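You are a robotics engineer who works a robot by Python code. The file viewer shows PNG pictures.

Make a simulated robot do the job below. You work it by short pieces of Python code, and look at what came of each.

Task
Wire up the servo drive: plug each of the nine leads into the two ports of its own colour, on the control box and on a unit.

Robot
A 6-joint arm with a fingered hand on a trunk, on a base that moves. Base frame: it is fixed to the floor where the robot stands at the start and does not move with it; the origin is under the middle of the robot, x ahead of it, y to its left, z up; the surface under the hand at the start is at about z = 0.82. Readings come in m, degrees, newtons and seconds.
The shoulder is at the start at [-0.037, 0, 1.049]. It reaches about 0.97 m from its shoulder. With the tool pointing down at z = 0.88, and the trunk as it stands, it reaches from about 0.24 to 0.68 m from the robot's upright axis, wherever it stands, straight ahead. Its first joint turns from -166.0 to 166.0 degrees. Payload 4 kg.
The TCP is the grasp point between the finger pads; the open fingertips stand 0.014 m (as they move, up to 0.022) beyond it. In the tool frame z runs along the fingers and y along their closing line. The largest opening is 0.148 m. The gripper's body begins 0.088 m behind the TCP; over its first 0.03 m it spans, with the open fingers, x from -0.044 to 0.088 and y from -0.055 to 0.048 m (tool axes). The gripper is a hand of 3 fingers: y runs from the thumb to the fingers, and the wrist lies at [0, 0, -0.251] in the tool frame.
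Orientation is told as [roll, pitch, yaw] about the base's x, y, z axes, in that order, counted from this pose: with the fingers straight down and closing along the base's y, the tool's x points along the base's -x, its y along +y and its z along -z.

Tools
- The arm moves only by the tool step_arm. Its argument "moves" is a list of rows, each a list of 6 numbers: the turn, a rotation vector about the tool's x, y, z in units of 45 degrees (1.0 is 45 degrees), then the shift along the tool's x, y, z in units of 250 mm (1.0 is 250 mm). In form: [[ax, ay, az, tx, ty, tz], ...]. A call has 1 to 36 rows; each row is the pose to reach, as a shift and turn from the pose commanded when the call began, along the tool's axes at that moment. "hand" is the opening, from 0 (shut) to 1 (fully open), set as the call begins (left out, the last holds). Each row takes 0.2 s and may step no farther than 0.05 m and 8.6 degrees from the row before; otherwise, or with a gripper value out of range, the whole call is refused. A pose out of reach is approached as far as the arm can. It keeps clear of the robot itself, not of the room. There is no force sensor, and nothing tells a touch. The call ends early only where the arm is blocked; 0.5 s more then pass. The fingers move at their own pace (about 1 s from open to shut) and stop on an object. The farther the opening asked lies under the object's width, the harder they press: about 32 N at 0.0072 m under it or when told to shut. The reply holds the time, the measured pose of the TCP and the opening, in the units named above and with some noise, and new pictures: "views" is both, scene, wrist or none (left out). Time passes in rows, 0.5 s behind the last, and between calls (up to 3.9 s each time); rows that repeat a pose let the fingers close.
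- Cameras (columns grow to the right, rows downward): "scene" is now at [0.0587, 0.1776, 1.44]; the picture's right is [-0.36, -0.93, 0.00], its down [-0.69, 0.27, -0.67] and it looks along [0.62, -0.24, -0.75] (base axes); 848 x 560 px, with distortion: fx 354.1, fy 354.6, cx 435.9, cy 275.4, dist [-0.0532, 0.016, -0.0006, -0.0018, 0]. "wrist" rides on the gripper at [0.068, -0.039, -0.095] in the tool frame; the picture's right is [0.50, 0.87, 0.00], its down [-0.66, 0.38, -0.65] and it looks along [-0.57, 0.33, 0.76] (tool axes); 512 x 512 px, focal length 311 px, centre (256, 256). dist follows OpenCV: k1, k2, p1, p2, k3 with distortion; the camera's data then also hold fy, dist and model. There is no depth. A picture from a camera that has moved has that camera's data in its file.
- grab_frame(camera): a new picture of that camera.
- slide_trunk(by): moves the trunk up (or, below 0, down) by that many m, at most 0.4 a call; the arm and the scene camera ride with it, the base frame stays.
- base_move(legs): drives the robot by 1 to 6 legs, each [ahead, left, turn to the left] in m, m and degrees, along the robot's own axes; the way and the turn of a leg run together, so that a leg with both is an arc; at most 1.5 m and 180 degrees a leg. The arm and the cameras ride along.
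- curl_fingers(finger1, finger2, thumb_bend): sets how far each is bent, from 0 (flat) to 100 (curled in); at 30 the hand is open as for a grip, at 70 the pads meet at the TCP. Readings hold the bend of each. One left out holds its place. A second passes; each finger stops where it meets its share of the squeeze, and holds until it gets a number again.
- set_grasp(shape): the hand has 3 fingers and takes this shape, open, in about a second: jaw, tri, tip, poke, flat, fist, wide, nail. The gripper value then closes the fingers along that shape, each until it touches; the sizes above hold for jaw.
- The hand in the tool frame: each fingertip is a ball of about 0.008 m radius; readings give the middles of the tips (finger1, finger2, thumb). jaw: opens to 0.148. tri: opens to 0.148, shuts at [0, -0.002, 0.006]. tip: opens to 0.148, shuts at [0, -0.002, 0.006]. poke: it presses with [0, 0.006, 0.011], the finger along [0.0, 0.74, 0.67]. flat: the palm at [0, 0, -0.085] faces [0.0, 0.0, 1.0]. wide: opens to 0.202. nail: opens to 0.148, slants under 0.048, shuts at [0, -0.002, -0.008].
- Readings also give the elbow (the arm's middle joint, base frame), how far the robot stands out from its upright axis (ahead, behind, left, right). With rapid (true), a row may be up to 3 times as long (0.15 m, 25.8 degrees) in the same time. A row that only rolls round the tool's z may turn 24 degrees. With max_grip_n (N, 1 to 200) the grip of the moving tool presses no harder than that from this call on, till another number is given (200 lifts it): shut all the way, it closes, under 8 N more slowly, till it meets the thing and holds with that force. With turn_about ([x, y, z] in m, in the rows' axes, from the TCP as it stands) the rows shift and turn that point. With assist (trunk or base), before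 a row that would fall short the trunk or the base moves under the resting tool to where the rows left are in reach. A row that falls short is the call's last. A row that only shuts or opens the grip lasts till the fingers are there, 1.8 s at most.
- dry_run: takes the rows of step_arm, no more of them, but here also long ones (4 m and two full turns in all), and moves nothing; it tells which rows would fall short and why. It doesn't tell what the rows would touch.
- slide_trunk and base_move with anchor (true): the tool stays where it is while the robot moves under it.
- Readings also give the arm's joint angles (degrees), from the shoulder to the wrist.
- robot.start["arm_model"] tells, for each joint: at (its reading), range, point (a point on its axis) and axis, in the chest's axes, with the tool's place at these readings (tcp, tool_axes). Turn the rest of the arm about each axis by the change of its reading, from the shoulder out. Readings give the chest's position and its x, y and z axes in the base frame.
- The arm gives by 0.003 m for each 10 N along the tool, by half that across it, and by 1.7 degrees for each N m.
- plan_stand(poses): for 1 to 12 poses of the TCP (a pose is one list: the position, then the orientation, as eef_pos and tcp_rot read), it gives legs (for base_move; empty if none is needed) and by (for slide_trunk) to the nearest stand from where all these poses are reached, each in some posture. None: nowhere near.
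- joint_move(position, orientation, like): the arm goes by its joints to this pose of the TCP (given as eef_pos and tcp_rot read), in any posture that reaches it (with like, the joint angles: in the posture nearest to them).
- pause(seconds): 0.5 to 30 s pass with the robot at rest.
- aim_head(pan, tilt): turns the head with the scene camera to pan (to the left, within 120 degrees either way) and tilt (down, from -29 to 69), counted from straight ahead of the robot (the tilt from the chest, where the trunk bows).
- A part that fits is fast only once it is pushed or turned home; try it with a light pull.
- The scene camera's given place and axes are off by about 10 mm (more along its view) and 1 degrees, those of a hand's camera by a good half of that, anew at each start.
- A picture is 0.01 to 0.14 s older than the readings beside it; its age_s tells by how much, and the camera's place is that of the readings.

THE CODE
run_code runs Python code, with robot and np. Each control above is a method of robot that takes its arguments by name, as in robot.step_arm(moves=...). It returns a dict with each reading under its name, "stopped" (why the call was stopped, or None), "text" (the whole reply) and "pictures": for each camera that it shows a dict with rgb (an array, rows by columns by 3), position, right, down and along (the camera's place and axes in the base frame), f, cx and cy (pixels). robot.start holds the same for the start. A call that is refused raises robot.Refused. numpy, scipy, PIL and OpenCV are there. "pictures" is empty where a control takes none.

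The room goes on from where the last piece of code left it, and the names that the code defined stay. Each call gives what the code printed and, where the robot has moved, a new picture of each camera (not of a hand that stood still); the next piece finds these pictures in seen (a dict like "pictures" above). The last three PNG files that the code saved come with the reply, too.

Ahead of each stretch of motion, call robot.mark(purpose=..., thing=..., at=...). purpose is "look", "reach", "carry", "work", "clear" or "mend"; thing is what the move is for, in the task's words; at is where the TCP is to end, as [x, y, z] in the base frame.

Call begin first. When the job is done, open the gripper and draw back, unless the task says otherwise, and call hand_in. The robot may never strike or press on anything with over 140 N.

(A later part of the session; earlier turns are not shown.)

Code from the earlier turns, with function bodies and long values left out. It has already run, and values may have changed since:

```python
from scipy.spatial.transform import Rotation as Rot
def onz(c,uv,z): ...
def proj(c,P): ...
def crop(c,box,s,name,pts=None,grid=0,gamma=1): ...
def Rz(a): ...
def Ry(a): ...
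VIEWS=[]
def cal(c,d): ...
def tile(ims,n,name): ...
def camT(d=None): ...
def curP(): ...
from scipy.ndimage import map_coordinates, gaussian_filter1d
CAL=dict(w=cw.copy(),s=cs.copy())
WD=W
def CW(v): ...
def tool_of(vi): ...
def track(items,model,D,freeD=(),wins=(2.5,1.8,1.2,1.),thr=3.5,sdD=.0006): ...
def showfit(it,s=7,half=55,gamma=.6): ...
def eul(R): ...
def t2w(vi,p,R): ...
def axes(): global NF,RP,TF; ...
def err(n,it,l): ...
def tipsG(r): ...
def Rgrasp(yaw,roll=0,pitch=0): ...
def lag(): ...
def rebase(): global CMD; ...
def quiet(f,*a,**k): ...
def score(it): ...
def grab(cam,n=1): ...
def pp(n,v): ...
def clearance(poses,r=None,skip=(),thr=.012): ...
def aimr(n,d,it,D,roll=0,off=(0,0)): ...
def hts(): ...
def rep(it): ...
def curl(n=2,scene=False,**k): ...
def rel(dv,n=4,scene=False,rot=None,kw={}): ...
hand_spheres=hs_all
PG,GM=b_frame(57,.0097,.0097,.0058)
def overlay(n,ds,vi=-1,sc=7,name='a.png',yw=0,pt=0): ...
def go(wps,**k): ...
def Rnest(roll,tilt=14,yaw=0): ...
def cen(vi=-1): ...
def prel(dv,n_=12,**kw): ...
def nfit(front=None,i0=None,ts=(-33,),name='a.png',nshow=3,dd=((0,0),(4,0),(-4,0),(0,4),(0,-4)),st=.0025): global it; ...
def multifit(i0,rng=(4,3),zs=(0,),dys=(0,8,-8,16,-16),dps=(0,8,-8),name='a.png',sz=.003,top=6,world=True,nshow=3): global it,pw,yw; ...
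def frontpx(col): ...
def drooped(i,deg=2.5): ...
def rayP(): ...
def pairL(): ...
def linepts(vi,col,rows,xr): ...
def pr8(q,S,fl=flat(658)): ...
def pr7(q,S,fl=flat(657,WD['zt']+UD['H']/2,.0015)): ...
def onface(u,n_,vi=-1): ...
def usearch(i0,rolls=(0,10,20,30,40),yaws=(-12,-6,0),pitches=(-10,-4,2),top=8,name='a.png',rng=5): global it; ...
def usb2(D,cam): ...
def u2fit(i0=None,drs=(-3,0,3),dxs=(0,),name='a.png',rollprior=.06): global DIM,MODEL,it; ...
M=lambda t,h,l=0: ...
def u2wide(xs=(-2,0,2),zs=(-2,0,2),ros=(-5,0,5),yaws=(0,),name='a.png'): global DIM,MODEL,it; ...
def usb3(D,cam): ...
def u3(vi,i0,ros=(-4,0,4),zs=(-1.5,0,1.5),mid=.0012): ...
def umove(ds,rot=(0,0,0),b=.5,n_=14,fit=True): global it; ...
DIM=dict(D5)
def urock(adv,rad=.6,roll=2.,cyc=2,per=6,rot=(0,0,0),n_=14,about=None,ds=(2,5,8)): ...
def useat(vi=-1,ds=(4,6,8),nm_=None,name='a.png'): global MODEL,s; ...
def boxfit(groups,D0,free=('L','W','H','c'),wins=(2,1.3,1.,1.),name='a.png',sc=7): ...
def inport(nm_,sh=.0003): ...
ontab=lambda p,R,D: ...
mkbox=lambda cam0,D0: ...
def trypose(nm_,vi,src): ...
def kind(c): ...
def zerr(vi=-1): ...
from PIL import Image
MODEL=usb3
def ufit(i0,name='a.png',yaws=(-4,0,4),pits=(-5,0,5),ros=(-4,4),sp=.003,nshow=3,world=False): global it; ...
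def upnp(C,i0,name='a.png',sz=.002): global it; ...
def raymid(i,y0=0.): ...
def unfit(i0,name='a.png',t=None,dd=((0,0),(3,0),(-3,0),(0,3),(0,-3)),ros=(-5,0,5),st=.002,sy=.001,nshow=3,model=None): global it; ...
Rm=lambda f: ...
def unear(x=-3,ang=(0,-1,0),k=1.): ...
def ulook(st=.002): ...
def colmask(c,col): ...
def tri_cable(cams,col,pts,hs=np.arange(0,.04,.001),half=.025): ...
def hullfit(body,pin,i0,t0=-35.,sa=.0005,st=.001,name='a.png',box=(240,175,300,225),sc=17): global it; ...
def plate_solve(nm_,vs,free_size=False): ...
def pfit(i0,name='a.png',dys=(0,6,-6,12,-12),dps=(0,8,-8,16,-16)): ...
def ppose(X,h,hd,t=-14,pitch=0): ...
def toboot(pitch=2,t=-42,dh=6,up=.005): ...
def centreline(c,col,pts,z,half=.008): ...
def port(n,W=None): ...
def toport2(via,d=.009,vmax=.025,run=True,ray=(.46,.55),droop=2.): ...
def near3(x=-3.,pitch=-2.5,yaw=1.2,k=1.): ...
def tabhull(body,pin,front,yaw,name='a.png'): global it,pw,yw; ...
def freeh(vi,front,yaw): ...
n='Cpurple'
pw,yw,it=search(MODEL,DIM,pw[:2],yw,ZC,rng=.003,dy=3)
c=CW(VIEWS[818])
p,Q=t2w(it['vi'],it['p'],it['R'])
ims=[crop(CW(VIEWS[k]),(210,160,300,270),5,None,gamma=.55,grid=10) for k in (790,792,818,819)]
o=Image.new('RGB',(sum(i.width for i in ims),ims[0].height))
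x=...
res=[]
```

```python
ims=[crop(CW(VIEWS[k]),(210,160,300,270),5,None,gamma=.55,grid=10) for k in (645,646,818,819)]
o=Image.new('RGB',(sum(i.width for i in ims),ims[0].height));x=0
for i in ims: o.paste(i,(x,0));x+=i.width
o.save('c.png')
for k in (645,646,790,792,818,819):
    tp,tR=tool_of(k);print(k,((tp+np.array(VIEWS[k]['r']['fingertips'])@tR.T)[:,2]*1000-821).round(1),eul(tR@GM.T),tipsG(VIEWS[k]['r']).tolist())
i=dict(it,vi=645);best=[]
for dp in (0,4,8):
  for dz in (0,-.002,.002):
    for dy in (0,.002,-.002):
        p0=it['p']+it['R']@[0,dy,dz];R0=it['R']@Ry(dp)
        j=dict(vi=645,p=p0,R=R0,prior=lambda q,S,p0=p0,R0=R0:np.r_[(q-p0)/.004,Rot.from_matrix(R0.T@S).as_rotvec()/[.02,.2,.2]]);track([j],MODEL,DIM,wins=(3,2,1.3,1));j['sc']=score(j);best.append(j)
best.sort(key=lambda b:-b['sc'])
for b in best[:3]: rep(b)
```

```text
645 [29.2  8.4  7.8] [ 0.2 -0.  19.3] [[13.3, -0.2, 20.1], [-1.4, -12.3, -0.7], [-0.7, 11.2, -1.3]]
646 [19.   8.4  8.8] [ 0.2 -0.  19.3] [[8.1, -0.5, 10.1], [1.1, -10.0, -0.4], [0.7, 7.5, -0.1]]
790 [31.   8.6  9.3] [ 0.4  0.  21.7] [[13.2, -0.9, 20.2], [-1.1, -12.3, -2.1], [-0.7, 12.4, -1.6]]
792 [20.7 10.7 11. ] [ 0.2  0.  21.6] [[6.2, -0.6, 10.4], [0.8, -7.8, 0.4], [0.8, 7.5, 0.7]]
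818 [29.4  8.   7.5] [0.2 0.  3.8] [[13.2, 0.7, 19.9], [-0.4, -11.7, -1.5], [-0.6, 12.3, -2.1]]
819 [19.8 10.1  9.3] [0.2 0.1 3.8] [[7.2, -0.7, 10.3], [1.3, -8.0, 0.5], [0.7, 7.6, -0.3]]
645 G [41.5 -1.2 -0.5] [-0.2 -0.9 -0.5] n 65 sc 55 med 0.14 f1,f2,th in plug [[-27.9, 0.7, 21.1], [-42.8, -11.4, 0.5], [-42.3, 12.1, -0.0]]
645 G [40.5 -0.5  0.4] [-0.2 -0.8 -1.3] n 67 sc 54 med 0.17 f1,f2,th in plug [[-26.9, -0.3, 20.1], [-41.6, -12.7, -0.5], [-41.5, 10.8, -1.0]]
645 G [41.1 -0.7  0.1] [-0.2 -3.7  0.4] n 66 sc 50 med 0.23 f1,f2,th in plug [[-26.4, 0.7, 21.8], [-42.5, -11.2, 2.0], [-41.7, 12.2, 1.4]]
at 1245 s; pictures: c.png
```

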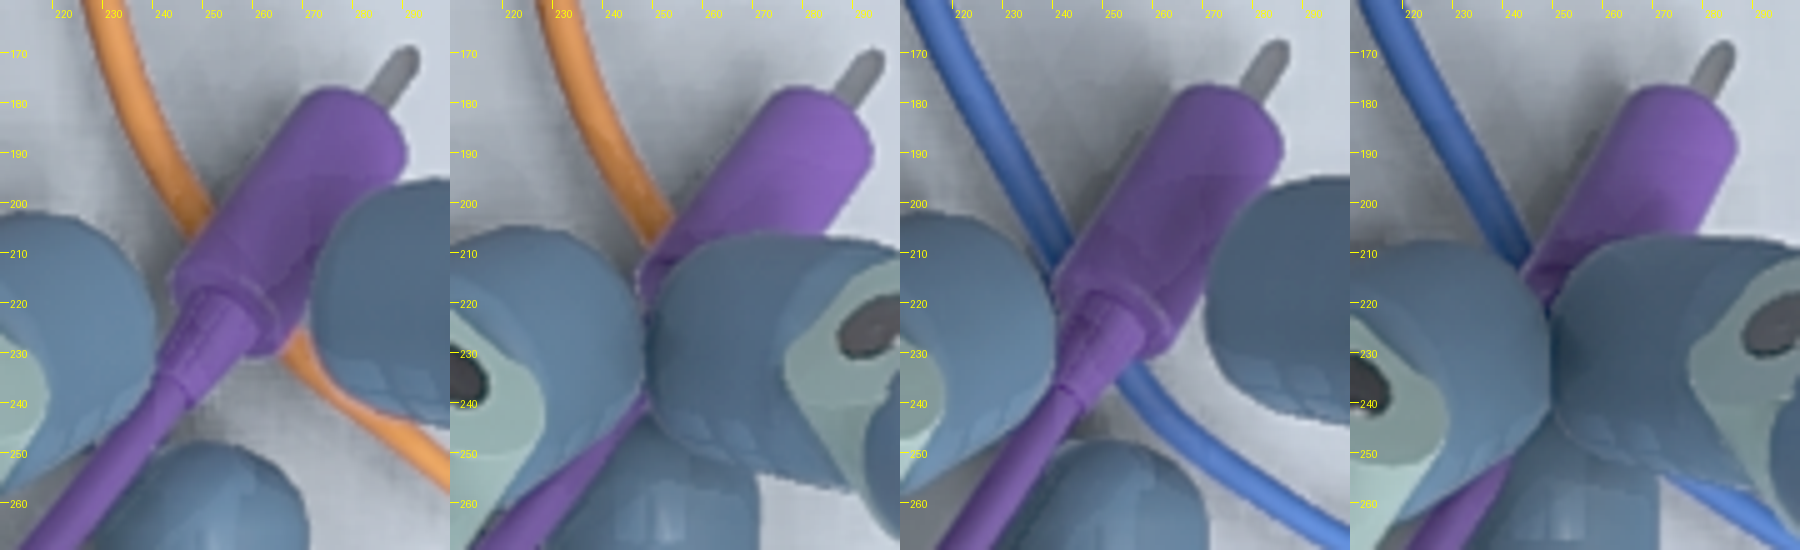

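```python
robot.mark(purpose='mend',thing='purple lead plug',at=[float(x) for x in curP()[0]-[0,0,.002]])
curl(finger1=67,finger2=68,thumb_bend=68,n=10)
multifit(it,rng=(2,2),zs=(0,),dys=(0,3,-3),dps=(0,3,-3),sz=.001,nshow=1,name='b.png')
rebase();prel([(-.3,.6,-1.8)],n_=10)
multifit(it,rng=(2,2),zs=(0,),dys=(0,3,-3),dps=(0,3,-3),sz=.001,nshow=1)
print(hts(),tipsG(VIEWS[-1]['r']).tolist(),lag())
```

```text
locate 820 {} [0. 0. 0.] [0. 0. 0.] None
bend [67.0, 68.0, 68.0] tips [[9.5, 0.7, 14.8], [-0.9, -10.1, -0.0], [0.1, 9.9, -0.8]] lag [ 2.3 -0.4 -1. ]
50 0.1 axis [[634.5, -149.4, 8.1], [616.6, -151.1, 9.3], [599.7, -152.8, 10.3]] [-0.   3.6  5.6] tips h [24.4  9.5  8.8]
820 G [39.4  1.6 -1.4] [-0.2  3.5  1.8] n 56 sc 50 med 0.1 f1,f2,th in plug [[-30.8, 0.0, 14.3], [-40.6, -10.4, -1.2], [-38.9, 9.6, -1.8]]
moved [-0.4 -0.2 -0.1] asked [-0.3  0.6 -1.8] h [24.6  9.4  8.7]
49 0.16 axis [[635.5, -150.4, 8.8], [617.6, -152.0, 9.8], [600.6, -153.5, 10.6]] [-0.   2.9  5.1] tips h [24.6  9.4  8.7]
821 G [40.6  0.7 -0.6] [-0.2  3.   1.3] n 59 sc 49 med 0.16 f1,f2,th in plug [[-31.3, 0.6, 14.2], [-41.7, -9.9, -1.6], [-40.3, 10.1, -2.2]]
[24.6  9.4  8.7] [[10.1, 0.7, 15.2], [-0.9, -10.1, -0.0], [0.1, 9.9, -0.8]] [-0.  -0.8  1.7]
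at 1247 s; pictures: scene, wrist, b.png, a.png
```

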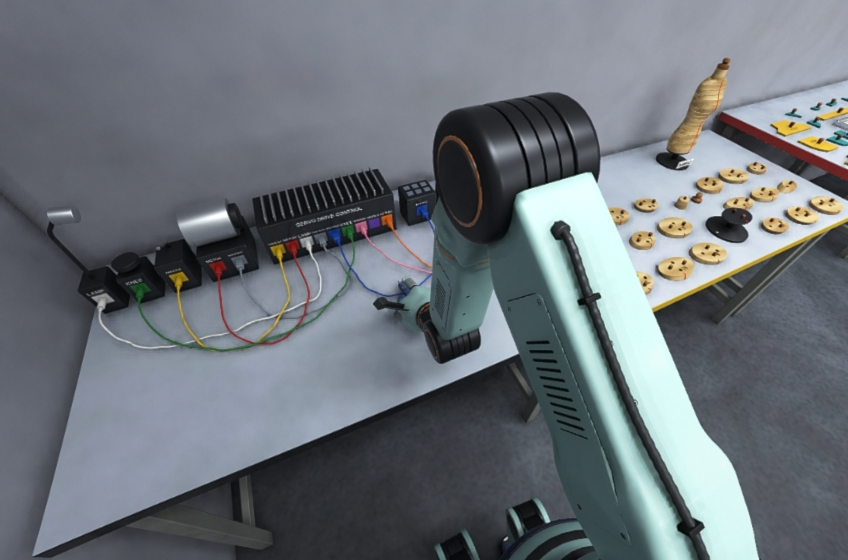

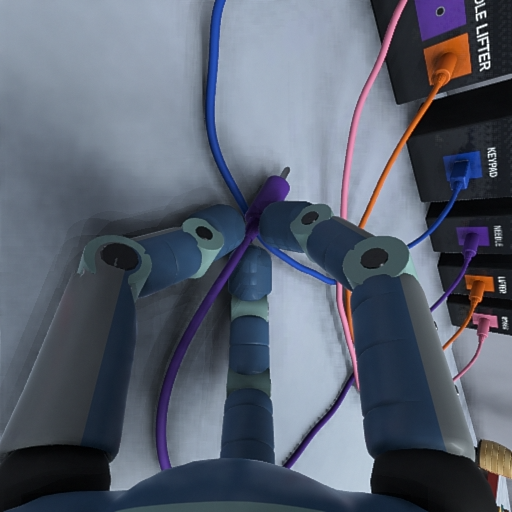

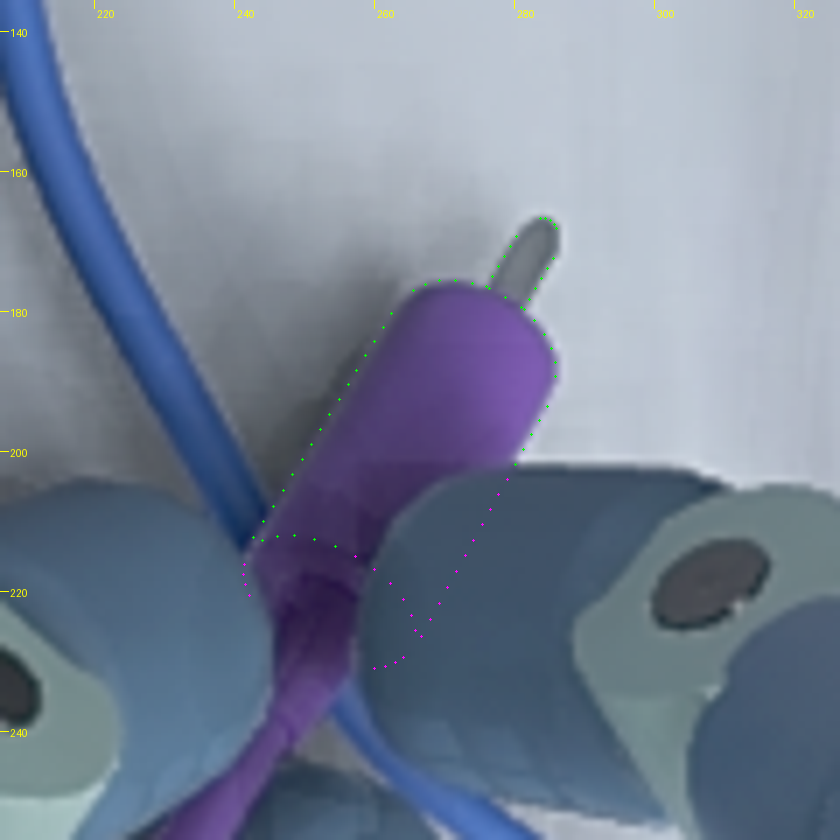

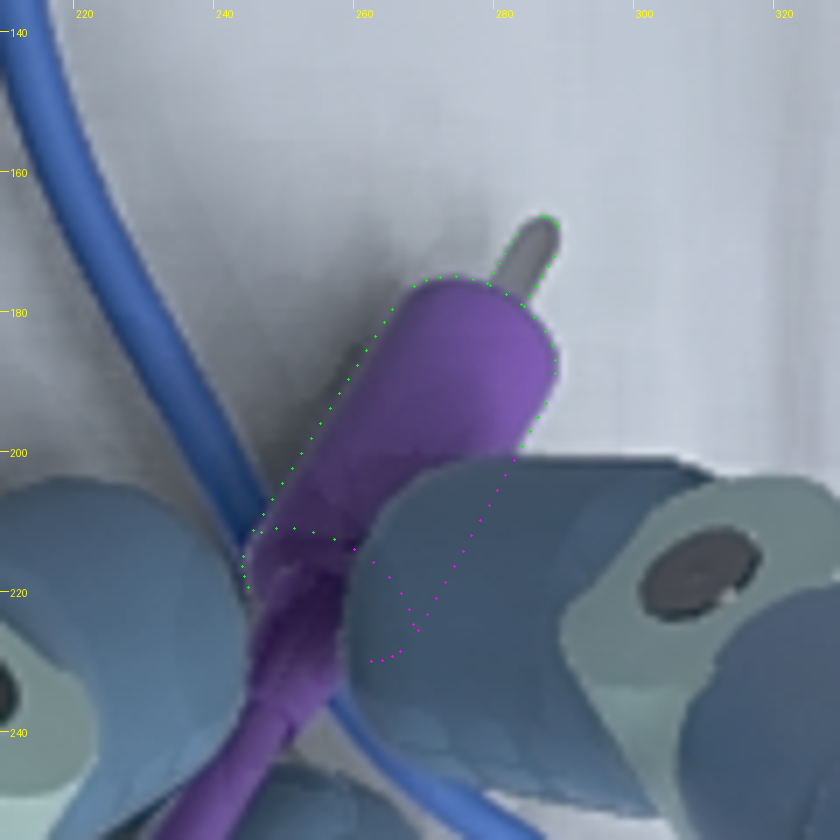

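```python
prel([(1.5,0,-.5)],n_=2)
curl(finger1=70.2,finger2=70.5,thumb_bend=70.3,n=10)
ims=[crop(CW(VIEWS[k]),(210,160,300,280),5,None,gamma=.55,grid=10) for k in (646,819,len(VIEWS)-1)]
tile(ims,3,'a.png');print(hts())
```

```text
moved [ 0.6  1.7 -1.2] asked [ 1.5  0.  -0.5] h [23.4  8.1  7.5]
locate 823 {} [0. 0. 0.] [0. 0. 0.] None
bend [71.0, 70.0, 67.0] tips [[5.8, 0.9, 10.8], [-1.2, -7.7, 0.2], [-2.1, 7.9, 2.0]] lag [-0.8  0.7  0.5]
[18.6  7.9  9.7]
at 1248 s; pictures: scene, wrist, a.png
```

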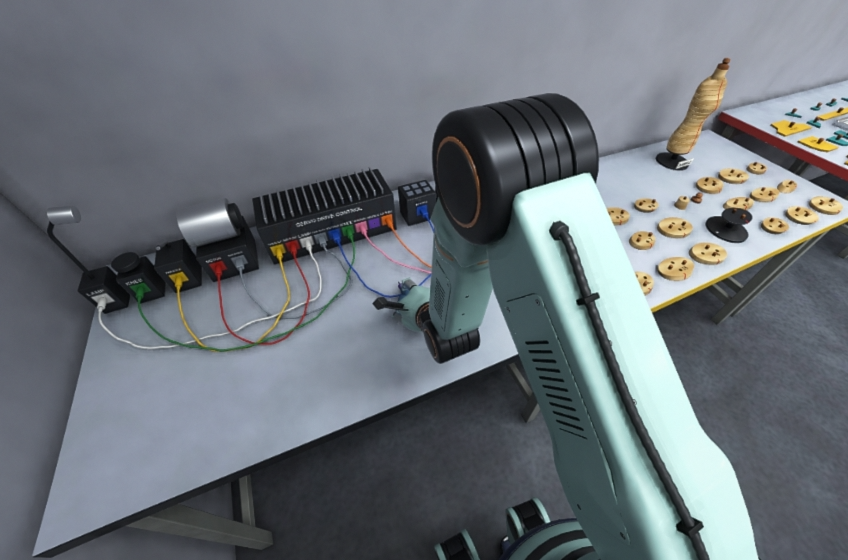

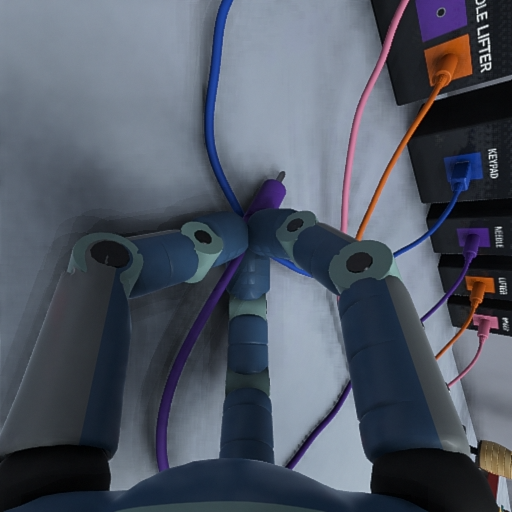

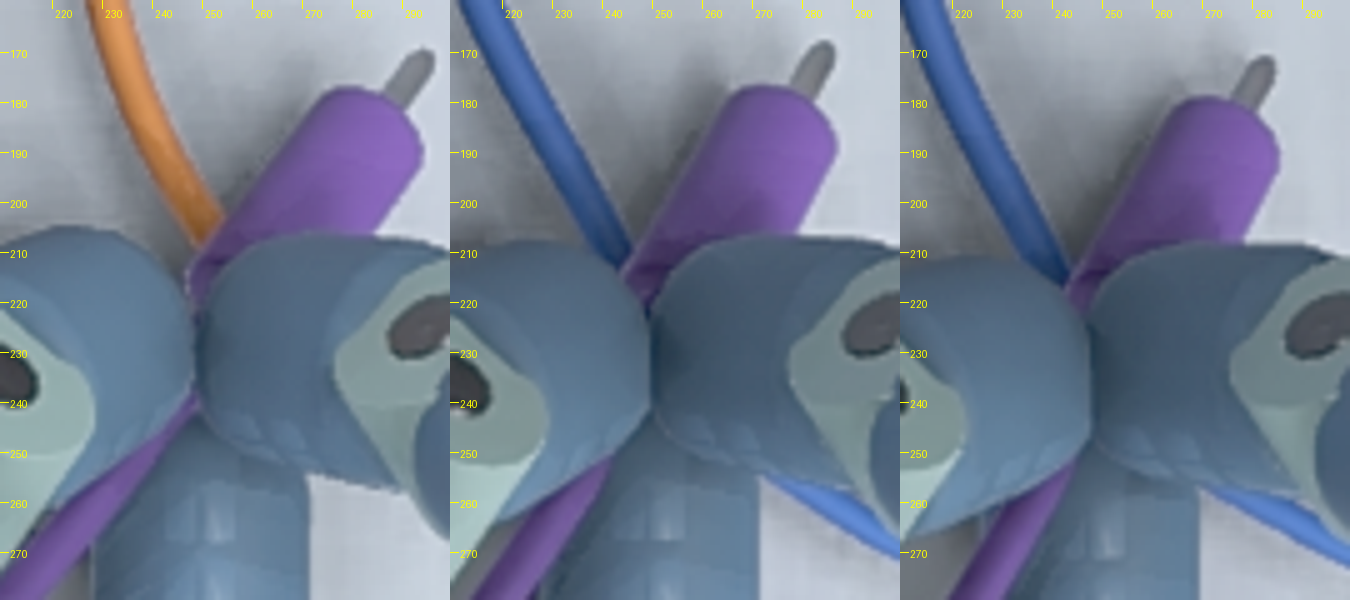

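```python
rebase();P,R=curP();a=eul(R@GM.T);robot.mark(purpose='carry',thing='purple lead plug',at=[float(x) for x in pp(n,(-48,0,0))])
go([(P+[0,0,.003],R),(P+[0,0,.009],R),(P+Rz(a[2])@np.array((.004,0,.030)),Rgrasp(a[2],a[0],-a[1]+7))],vmax=.010,n=12,scene=False,usecmd=False)
ims=[crop(CW(VIEWS[k]),(210,160,300,280),5,None,gamma=.55,grid=10) for k in (647,793,len(VIEWS)-1)]
tile(ims,3,'b.png')
fp=frontpx('purple');print(fp)
e=nfit(fp,ts=(-33,-35,-37,-39),name=None);showfit(it,s=7,half=60).save('a.png')
```

```text
clearance mm: {'table': (1.7, 'f2dist', 0)}
6 rows; q min [ -5.  39. 126.   1. -61.  59.] max [ -5.  40. 128.   1. -51.  59.] err 0.0
locate 824 {} [0. 0. 0.] [0. 0. 0.] None
miss mm [ 1.1 -0.6 -0.4] deg [-0.1  0.2 -0.1] lag [ 1.1 -0.6 -0.4] bend [70.0, 67.0, 70.0] tips [[7.6, -0.9, 11.8], [0.7, -10.2, -1.3], [1.2, 6.9, 1.2]]
(np.float64(262.79464285714283), np.float64(187.0))
824 G [39.1  3.  -8.3] [ 0.5 16.8  5.7] n 59 sc 49 med 0.12 f1,f2,th in plug [[-36.2, -0.6, 10.1], [-39.9, -9.3, -4.6], [-38.5, 7.7, -1.7]]
824 G [38.4  3.4 -7.6] [ 0.  16.3  6.3] n 57 sc 47 med 0.11 f1,f2,th in plug [[-35.2, -0.9, 9.9], [-39.1, -9.4, -4.9], [-37.6, 7.6, -1.8]]
824 G [38.3  3.4 -7.5] [-0.6 16.3  6.3] n 57 sc 47 med 0.11 f1,f2,th in plug [[-35.1, -1.1, 9.8], [-39.0, -9.4, -5.1], [-37.4, 7.5, -1.8]]
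tip vs Cpurple (in, left, up) mm [-176.53    6.5   -13.57] angles [-0.   9.9  6.7]
at 1250 s; pictures: scene, wrist, b.png, a.png
```

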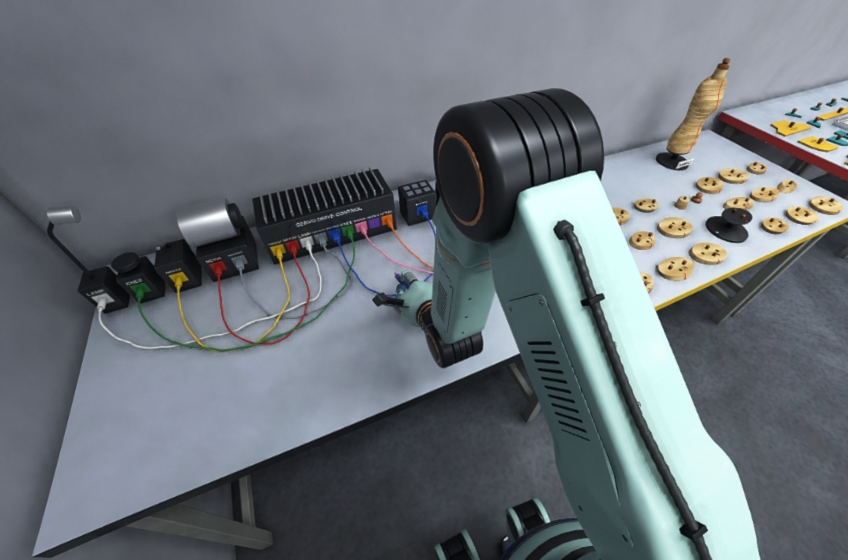

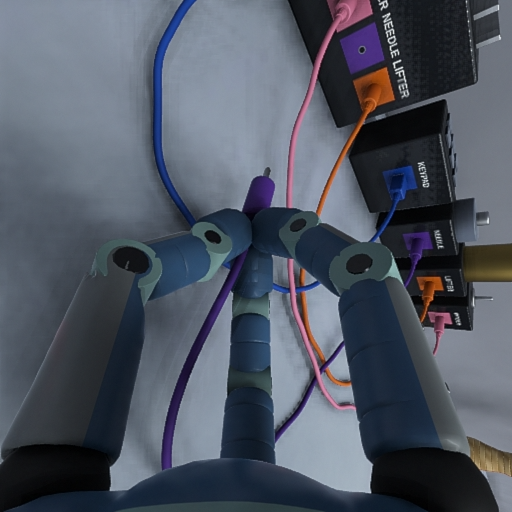

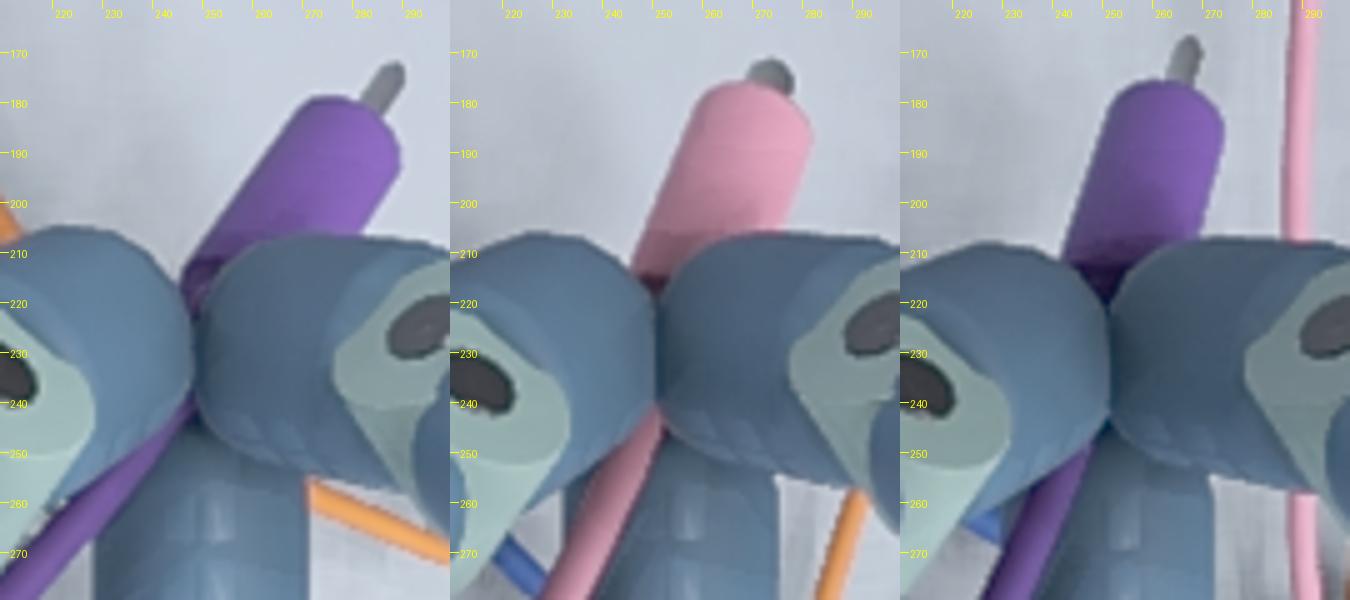

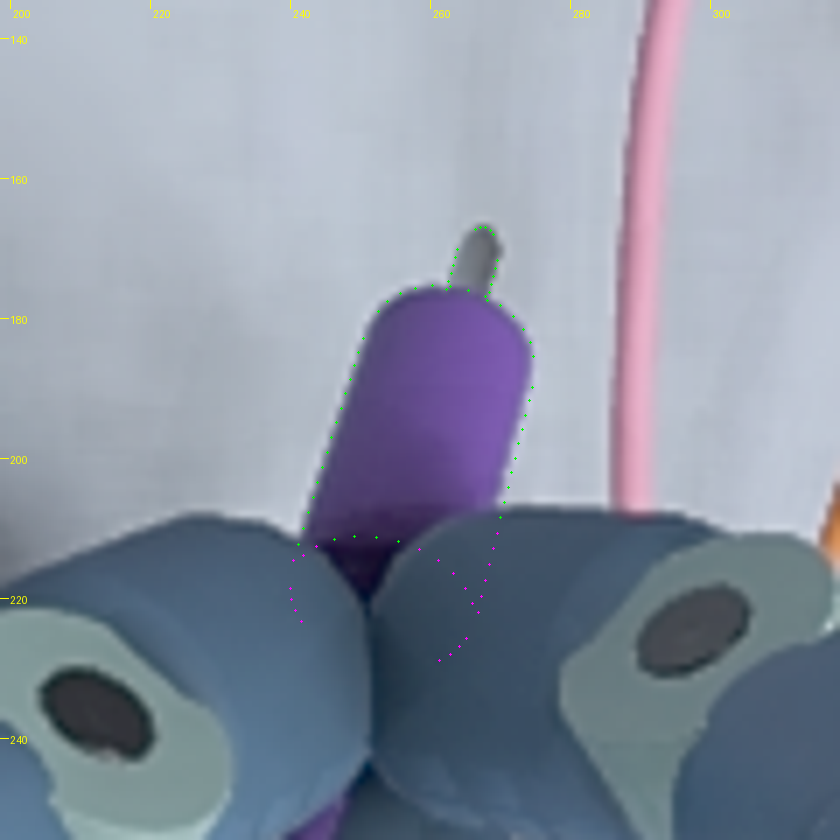

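```python
it0=it
def freefit(i0,vi,s=.006):
    B=[];ct=camT();u=i0['p']-ct['position'];u/=np.linalg.norm(u)
    for a in (-.004,0,.004):
        p0=i0['p']+u*a;R0=i0['R']
        j=dict(vi=vi,p=p0,R=R0,prior=lambda q,S,p0=i0['p'],R0=R0:np.r_[(q-p0)/s,Rot.from_matrix(R0.T@S).as_rotvec()/[.02,.3,.3]]);track([j],MODEL,DIM,wins=(2,1.3,1,1));j['sc']=score(j);B.append(j)
        print('  along ray %.1f'%((j['p']-i0['p'])@u*1000),end=' ');rep(j)
freefit(it0,824)
VB=VIEWS;VIEWS=VB[:648]
try:
    quiet(nfit,frontpx('purple'),ts=(-33,-35,-37,-39),name=None);i647=it;rep(i647);freefit(i647,647)
finally:
    VIEWS=VB;it=it0
ACTIVE=['Cpurple']
for ROLL in (-3,0,3,6):
    print(ROLL);toport2([((.665,-.147,.882),.4),((.715,-.142,.886),.85)],run=False)
```

```text
along ray 5.2 824 G [ 42.5   0.9 -11.8] [ 0.7 15.2  6.4] n 58 sc 56 med 0.06 f1,f2,th in plug [[-39.8, 2.2, 13.6], [-44.0, -6.4, -1.0], [-42.3, 10.5, 1.8]]
  along ray 5.2 824 G [ 42.5   0.9 -11.8] [ 0.7 15.2  6.4] n 58 sc 56 med 0.06 f1,f2,th in plug [[-39.8, 2.2, 13.6], [-44.0, -6.4, -1.0], [-42.3, 10.5, 1.8]]
  along ray 5.2 824 G [ 42.5   0.9 -11.8] [ 0.7 15.2  6.4] n 58 sc 56 med 0.06 f1,f2,th in plug [[-39.8, 2.2, 13.6], [-44.0, -6.4, -1.0], [-42.3, 10.5, 1.8]]
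647 G [40.9 -2.  -1.5] [ 0.1  5.3 -3.2] n 57 sc 51 med 0.09 f1,f2,th in plug [[-34.3, 0.5, 8.7], [-39.7, -9.5, -3.5], [-40.1, 7.7, -3.2]]
  along ray 4.1 647 G [43.6 -3.7 -4.1] [ 0.2  3.9 -2.7] n 59 sc 56 med 0.09 f1,f2,th in plug [[-37.0, 2.5, 11.9], [-42.9, -7.5, -0.1], [-43.1, 9.7, 0.2]]
  along ray 4.1 647 G [43.6 -3.7 -4.1] [ 0.2  3.9 -2.7] n 59 sc 56 med 0.09 f1,f2,th in plug [[-37.0, 2.5, 11.9], [-42.9, -7.5, -0.1], [-43.1, 9.7, 0.2]]
  along ray 4.1 647 G [43.6 -3.7 -4.1] [ 0.2  3.9 -2.7] n 59 sc 56 med 0.09 f1,f2,th in plug [[-37.0, 2.5, 11.9], [-42.9, -7.5, -0.1], [-43.1, 9.7, 0.2]]
-3
clearance mm: {}
10 rows; q min [ -8.  40.  95.   1. -60.  51.] max [ -5.  54. 127.  13. -54.  59.] err 0.0
0
clearance mm: {}
10 rows; q min [ -8.  40.  95.   1. -60.  55.] max [ -5.  53. 127.  12. -54.  59.] err 0.0
3
clearance mm: {}
10 rows; q min [ -7.  40.  95.   1. -60.  59.] max [ -5.  53. 127.  11. -53.  60.] err 0.0
6
clearance mm: {}
10 rows; q min [ -7.  40.  96.   1. -60.  59.] max [ -5.  53. 127.   9. -53.  63.] err 0.0
at 1250 s; pictures: none, as the robot has not moved
```

```python
for roll in (-3,0,2,4,6):
    R=Rnest(roll,11)
    for nm_,r in (('shut',VIEWS[800]['r']),('open',VIEWS[802]['r'])):
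        m=np.array(VIEWS[800]['r']['fingertips']).mean(0);P=pp(n,(-29.5 if nm_=='shut' else -32,0,.7))-R@(m-PG)
        print(roll,nm_,end=' ');clearance([(P,R)],r=r,thr=.012)
```

```text
-3 shut clearance mm: {'Corange': (2.7, 'f2dip', 0), 'Cpink': (3.8, 'thdip', 0)}
-3 open clearance mm: {'Corange': (2.0, 'f2dist', 0), 'Cpink': (4.7, 'thdist', 0)}
0 shut clearance mm: {'Corange': (4.0, 'f2dip', 0), 'Cpink': (2.6, 'thdip', 0)}
0 open clearance mm: {'Corange': (3.3, 'f2dist', 0), 'Cpink': (3.4, 'thdist', 0)}
2 shut clearance mm: {'Corange': (4.9, 'f2dip', 0), 'Cpink': (1.8, 'thdip', 0)}
2 open clearance mm: {'Corange': (4.1, 'f2dist', 0), 'Cpink': (2.4, 'thdip', 0)}
4 shut clearance mm: {'Corange': (5.8, 'f2dip', 0), 'Cpink': (1.1, 'thdip', 0)}
4 open clearance mm: {'Corange': (5.0, 'f2dist', 0), 'Cpink': (1.4, 'thdip', 0)}
6 shut clearance mm: {'Corange': (6.7, 'f2dip', 0), 'Cpink': (0.3, 'thdip', 0)}
6 open clearance mm: {'Corange': (5.9, 'f2dist', 0), 'Cpink': (0.4, 'thdip', 0)}
at 1250 s; pictures: none, as the robot has not moved
```

```python
cs=cal(grab('scene',12),CAL['s'])
cams=[cs,CW(VIEWS[808]),CW(VIEWS[824])]
try:
    tri_cable(cams,'pink',[(.785,-.112,8),(.77,-.116,12),(.755,-.122,16),(.74,-.128,20),(.72,-.138,26),(.70,-.152,36)],hs=np.arange(0,.05,.001),half=.014)
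    tri_cable(cams,'orange',[(.785,-.182,8),(.77,-.185,10),(.755,-.188,12),(.74,-.192,15),(.72,-.2,18)],hs=np.arange(0,.05,.001),half=.014)
except Exception as ex: print(ex)
```

```text
[nan nan] h 0 [nan nan nan]
[nan nan] h 0 [nan nan nan]
[nan nan] h 0 [nan nan nan]
[nan nan] h 0 [nan nan nan]
[nan nan] h 0 [nan nan nan]
[nan nan] h 0 [nan nan nan]
[ 0.7849 -0.1815] h 44 [ 0.7 -0.   0.8]
[ 0.7695 -0.1824] h 44 [2.4 3.2 2.3]
[ 0.7546 -0.1862] h 39 [1.9 2.  1.6]
[nan nan] h 0 [nan nan nan]
[ 0.72 -0.2 ] h 26 [-0.2  nan  0.1]
at 1250 s; pictures: none, as the robot has not moved
```

```python
def tri2(cams,col,pts,hs=np.arange(0,.05,.001),half=.016):
    M=[colmask(c,col) for c in cams];out=[]
    for x,y,a in pts:
        s=np.arange(-half,half,.0003);nn=Rz(a)[:,1];best=None
        for h in hs:
            P=np.array([x,y,WD['zt']+h])+s[:,None]*nn;m=[]
            for c,k in zip(cams,M):
                U=np.array([proj(c,p) for p in P]);w=map_coordinates(k,[U[:,1],U[:,0]],order=1);w=w*(w>w.max()*.4)
                if w.max()>.04: m.append((s@w)/w.sum())
            if len(m)>=2:
                sc=np.std(m)+.001*(3-len(m))
                if best is None or sc<best[0]: best=(sc,h,np.mean(m),len(m))
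        if best: X=np.array([x,y,WD['zt']+best[1]])+best[2]*nn;out.append(X);print(((X-port('Cpurple'))@RP*1000).round(1),'sd %.1f'%(best[0]*1000),best[3])
    return np.array(out)
PK=tri2(cams,'pink',[(.785,-.112,8),(.77,-.116,12),(.755,-.122,16),(.74,-.128,20),(.72,-.138,26),(.70,-.152,36)])
OR=tri2(cams,'orange',[(.785,-.182,8),(.77,-.185,10),(.755,-.188,12),(.74,-.192,15),(.72,-.2,18)])
def cabclear(poses,r,cab):
    C,rad,nm=hand_spheres(r);X=np.vstack([np.linspace(a,b,6) for a,b in zip(cab[:-1],cab[1:])]);o=[]
    for k,(P,R) in enumerate(poses):
        Wd=P+(C-PG)@R.T;d=np.linalg.norm(Wd[:,None]-X[None],axis=2).min(1)-rad-.002;j=np.argmin(d);o.append((round(float(d[j])*1000,1),nm[j]))
    return o
ROLL=-1
tgt=aimr(n,.009,drooped(it,2.),DIM,roll=ROLL,off=(.009*.46,.009*.55))
ps=[(tgt[0]+RP@np.array(d)/1000,tgt[1]) for d in [(-50,0,14),(-28,0,7),(-10,0,2),(0,0,0),(9,-4,-5),(15,-4,-5),(22,-4,-5)]]
print(cabclear(ps,VIEWS[-1]['r'],PK));print(cabclear(ps,VIEWS[-1]['r'],OR));print(eul(RP.T@tgt[1]@GM.T),(tgt[0]-port(n))@RP)
```

```text
[-43.4  31.5  -3.1] sd 0.8 3
[-59.1  32.4   0.9] sd 0.0 3
[-74.7  27.5  -3.1] sd 0.2 3
[-89.8  21.2  -6.1] sd 0.4 3
[-109.4    9.4  -13.1] sd 0.5 3
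[-130.    -3.4  -21.1] sd 0.9 3
[-46.8 -36.4  -1.1] sd 0.4 3
[-62.2 -36.6  -1.1] sd 0.4 3
[-77.3 -39.7  -6.1] sd 0.2 3
[-92.3 -44.1 -12.1] sd 0.1 3
[-112.3  -52.8  -20.1] sd 1.1 2
[(18.9, 'thtip'), (4.8, 'thdist'), (-3.5, 'thdip'), (-8.8, 'thdip'), (-6.1, 'thdip'), (-4.4, 'thmid'), (-5.4, 'thmid')]
[(37.9, 'f2dip'), (23.2, 'f2dip'), (13.8, 'f2dip'), (10.1, 'f2dip'), (2.6, 'f2pip'), (-0.3, 'f2pip'), (-3.0, 'f2pip')]
[ -0.1 -18.9  -5.4] [-0.0622  0.005   0.0015]
at 1250 s; pictures: none, as the robot has not moved
```

```python
C,rad,nm=hand_spheres(VIEWS[-1]['r'])
for k in (3,6):
    P,R=ps[k];Wd=((P+(C-PG)@R.T)-port(n))@RP*1000
    print(k,[(a,w.round(0).tolist(),round(r_*1000)) for a,w,r_ in zip(nm,Wd,rad) if a[:2] in('th','f2') and a[2:]!='prox'])
for d in [(-50,-8,14),(-40,-8,8),(-28,-8,4),(-20,-6,2),(-10,-3,1)]:
    q=[(tgt[0]+RP@np.array(d)/1000,tgt[1])];print(d,cabclear(q,VIEWS[-1]['r'],PK),cabclear(q,VIEWS[-1]['r'],OR))
```

```text
3 [('f2tip', [-62.0, -5.0, 1.0], 8), ('f2dist', [-72.0, -12.0, -1.0], 9), ('f2dip', [-82.0, -18.0, -3.0], 10), ('f2mid', [-99.0, -24.0, -4.0], 10), ('f2pip', [-115.0, -29.0, -4.0], 12), ('thtip', [-61.0, 12.0, 3.0], 8), ('thdist', [-70.0, 20.0, 1.0], 9), ('thdip', [-78.0, 28.0, -1.0], 10), ('thmid', [-93.0, 37.0, -2.0], 10), ('thpip', [-108.0, 46.0, -3.0], 12)]
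6 [('f2tip', [-40.0, -9.0, -4.0], 8), ('f2dist', [-50.0, -16.0, -6.0], 9), ('f2dip', [-60.0, -22.0, -8.0], 10), ('f2mid', [-77.0, -28.0, -9.0], 10), ('f2pip', [-93.0, -33.0, -9.0], 12), ('thtip', [-39.0, 8.0, -2.0], 8), ('thdist', [-48.0, 16.0, -4.0], 9), ('thdip', [-56.0, 24.0, -6.0], 10), ('thmid', [-71.0, 33.0, -7.0], 10), ('thpip', [-86.0, 42.0, -8.0], 12)]
(-50, -8, 14) [(18.8, 'thdist')] [(33.1, 'f2dip')]
(-40, -8, 8) [(9.8, 'thdist')] [(24.3, 'f2dip')]
(-28, -8, 4) [(3.1, 'thdip')] [(16.0, 'f2dip')]
(-20, -6, 2) [(-1.9, 'thdip')] [(12.6, 'f2dip')]
(-10, -3, 1) [(-5.8, 'thdip')] [(10.9, 'f2dip')]
at 1250 s; pictures: none, as the robot has not moved
```

```python
ROLL=-1
e=toport2([((.655,-.150,.878),.4),((.705,-.146,.884),.85)],vmax=.02,droop=0.)
```

```text
clearance mm: {}
11 rows; q min [ -8.  40.  95.   1. -60.  53.] max [ -5.  52. 127.  13. -51.  59.] err 0.0
locate 825 {'Cpurple': 29, 'Cgreen': 27, 'Corange': 14, 'Cblue': 3, 'Cpink': 32} [0.89 0.52 0.4 ] [ 0.06 -0.01  0.01] 0.07
miss mm [ 0.6 -0.2  1.9] deg [-0.1 -0.3 -0. ] lag [ 0.6 -0.2  1.9] bend [69.0, 67.0, 70.0] tips [[7.1, 0.2, 10.5], [1.7, -9.7, -1.5], [1.2, 6.9, 1.2]]
825 G [38.7  3.4 -8.5] [ 0.4 16.8  5.3] n 57 sc 49 med 0.15 f1,f2,th in plug [[-35.9, -0.2, 9.0], [-38.5, -9.7, -4.2], [-38.3, 6.9, -1.5]]
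825 G [38.7  3.4 -8.5] [ 0.4 16.8  5.2] n 54 sc 47 med 0.15 f1,f2,th in plug [[-35.9, -0.2, 9.0], [-38.5, -9.7, -4.2], [-38.3, 6.9, -1.4]]
tip vs Cpurple (in, left, up) mm [-8.66  4.33  6.81] angles [-1.5 -0.3 -0.4]
off the ray [ 0.   -0.81  1.95] [ 1.     -0.5944 -0.561 ] ring [-59.7   3.7   7.7] [69.0, 67.0, 70.0]
at 1253 s; pictures: scene, wrist, a.png
```

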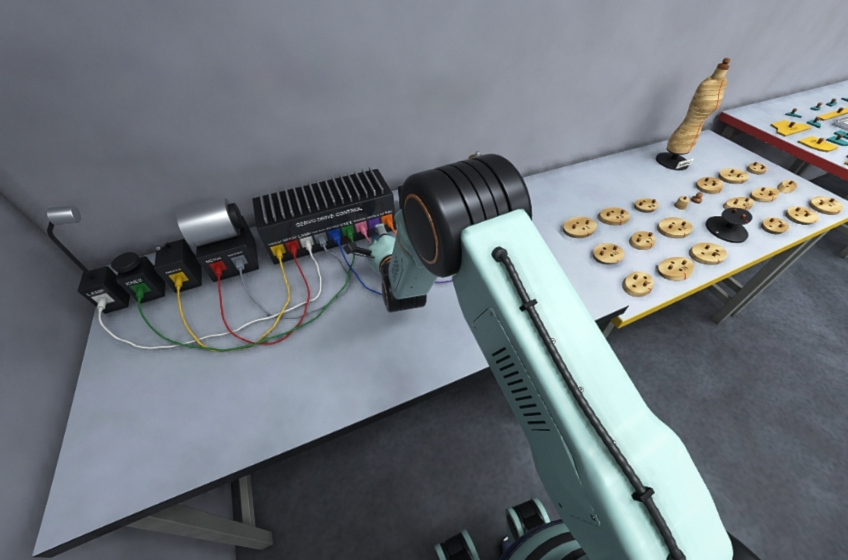

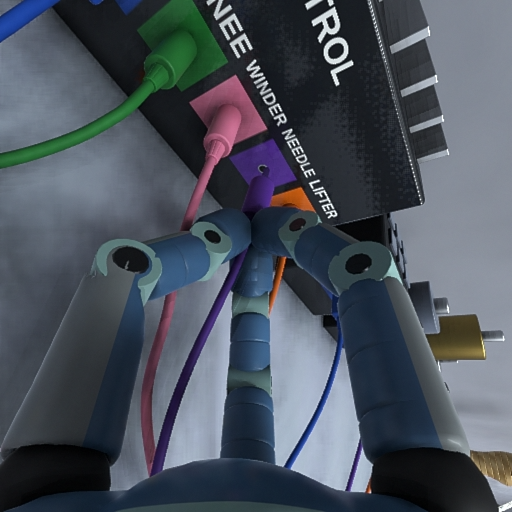

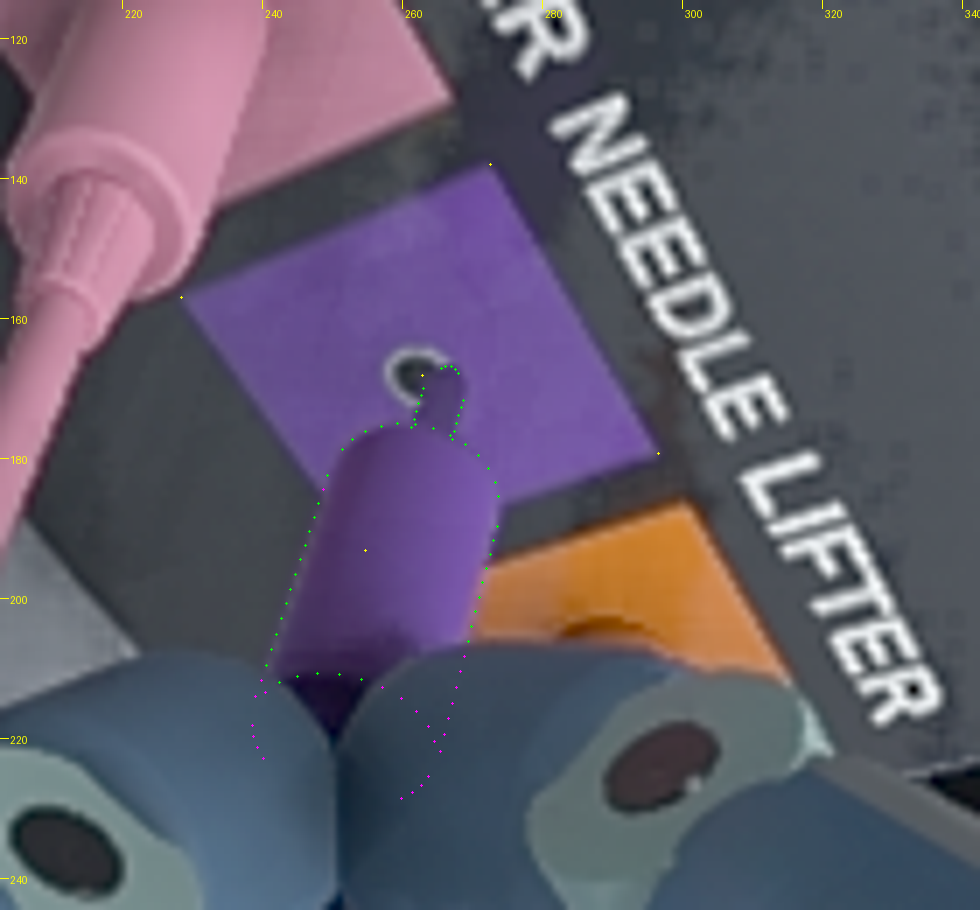

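```python
e=near3(x=-4.,pitch=-1.5,yaw=.8)
tile([crop(CW(VIEWS[k]),(245,150,290,195),13,None,gamma=.6,grid=10) for k in (648,649,len(VIEWS)-1)],3,'b.png')
```

```text
clearance mm: {}
826 G [38.6  3.1 -8.7] [ 0.2 17.4  4.7] n 51 sc 44 med 0.13 f1,f2,th in plug [[-36.0, -0.3, 8.8], [-38.3, -9.7, -4.4], [-38.3, 6.9, -1.7]]
tip vs Cpurple (in, left, up) mm [-5.31  2.07  1.43] angles [-1.3 -0.7  0. ]
off the ray [ 0.   -0.94 -1.3 ] ring [-56.2   1.    1.8] lag [-0.6  0.1  1.6] [69.0, 67.0, 70.0]
at 1254 s; pictures: scene, wrist, a.png, b.png
```

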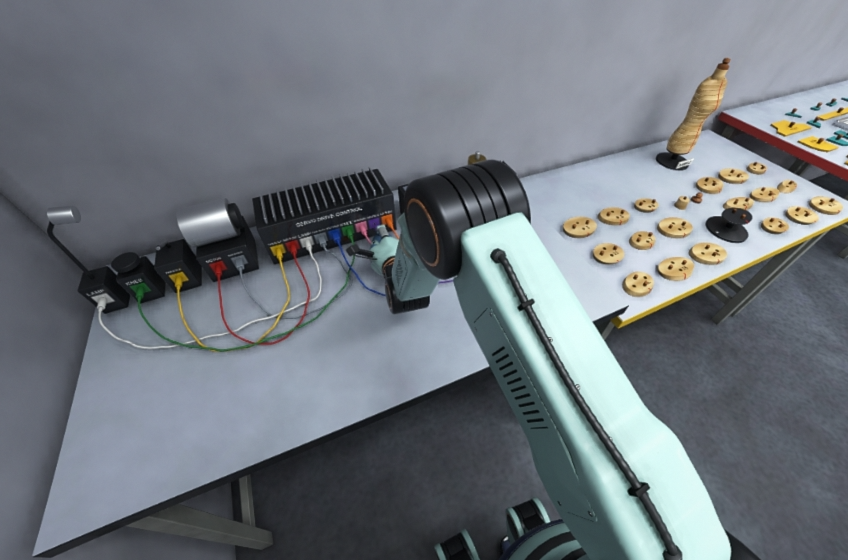

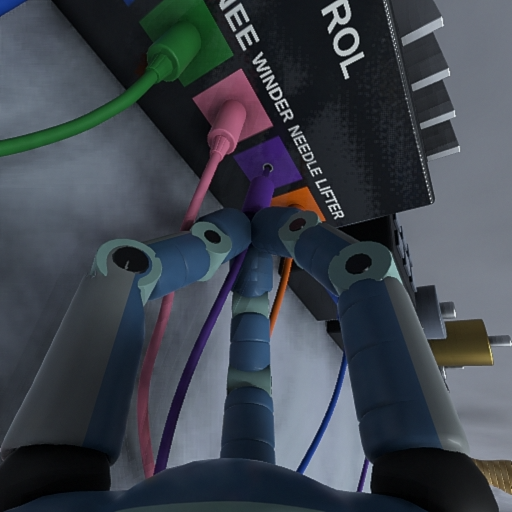

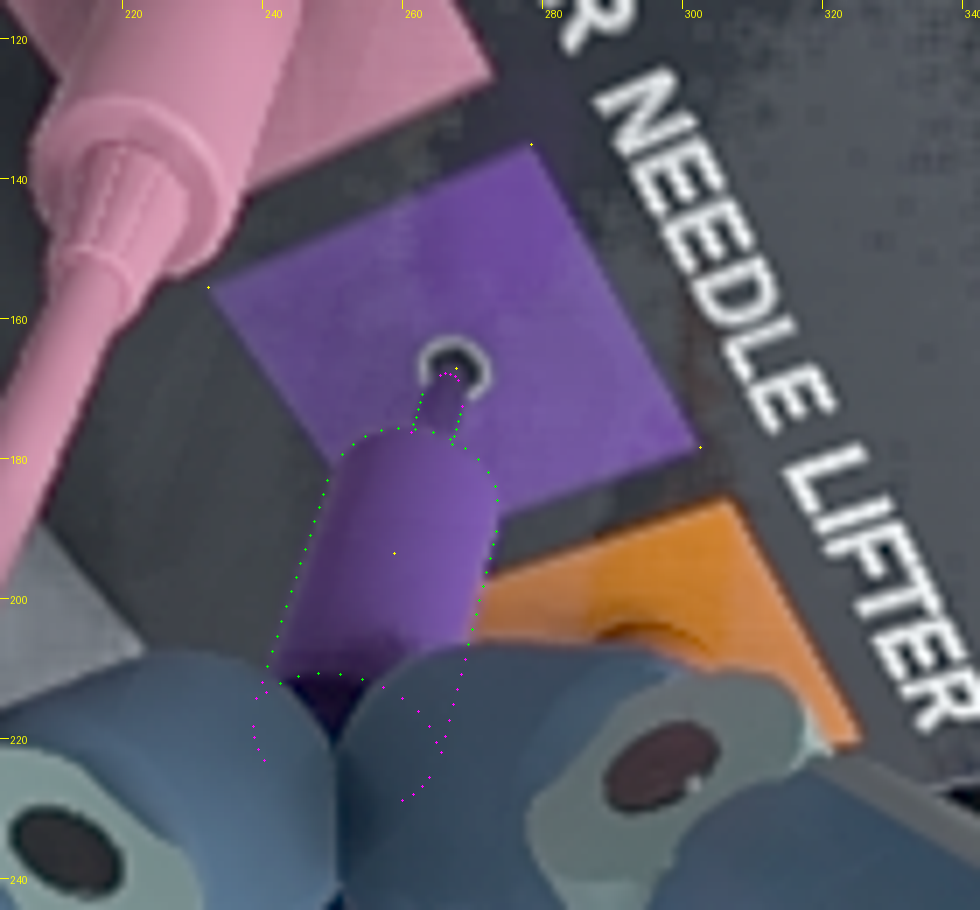

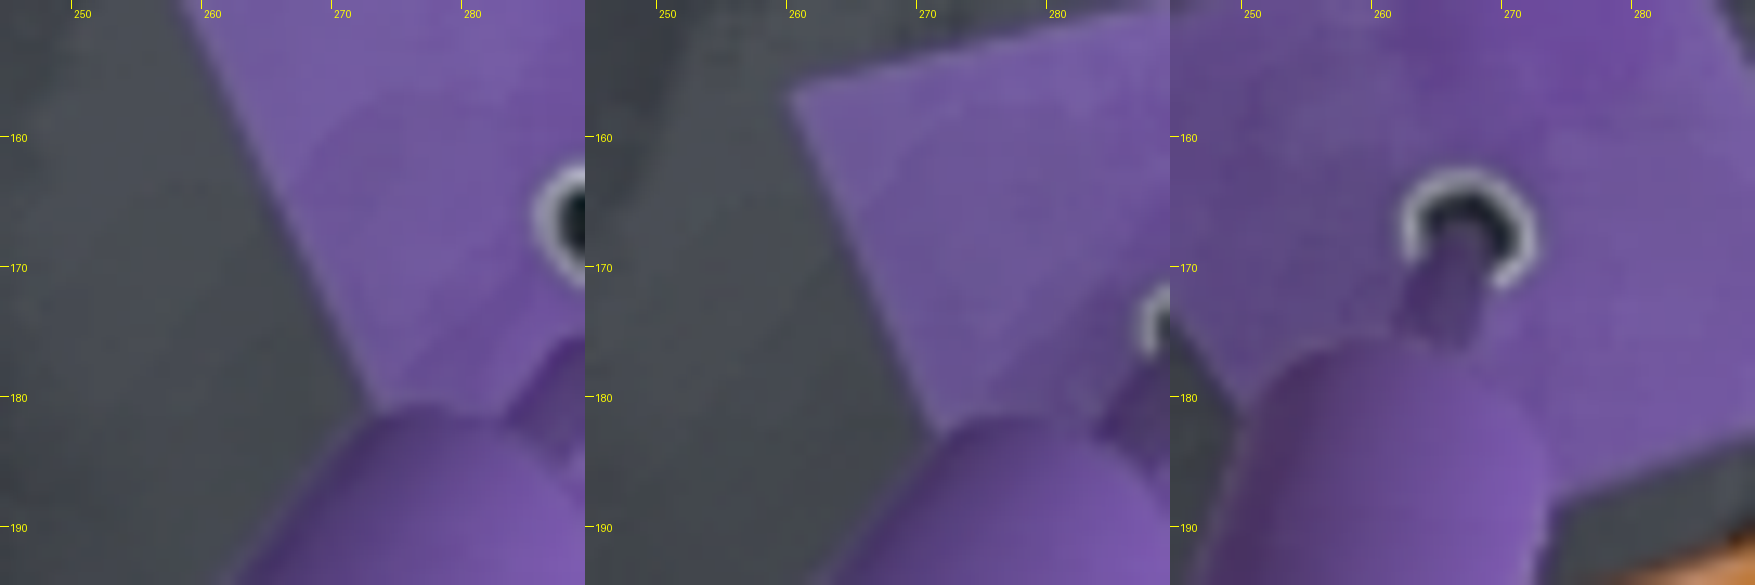

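```python
ry=rayP();e=quiet(err,n,it,DIM['l']);off=ry*e[0]-e;print(ry,off)
rebase();a=off+ry*1.;b=off+ry*(-e[0]-1.2)
rel([tuple(a),tuple((a+b)/2),tuple(b),tuple(b+[1.8,0,0])],n=14);print('ring',cen(),VIEWS[-1]['r']['bend']);overlay(n,[0,2,4],sc=7)
crop(CW(VIEWS[-1]),(240,150,290,200),16,None,gamma=.6,grid=10).save('b.png')
```

```text
[ 1.     -0.5657 -0.513 ] [0.     0.9358 1.3004]
locate 827 {'Cpurple': 29, 'Cpink': 31, 'Corange': 12, 'Cgreen': 21} [0.81 0.49 0.65] [ 0.03 -0.02  0.06] 0.09
moved [ 5.83 -1.63 -0.6 ] asked [ 5.91 -1.39 -0.81] lag [-0.1 -0.2  0.2] tips [[7.1, 0.2, 10.5], [1.7, -9.7, -1.5], [1.2, 6.9, 1.2]]
ring [-50.4  -0.6   1.1] [69.0, 67.0, 70.0]
at 1255 s; pictures: scene, wrist, a.png, b.png
```

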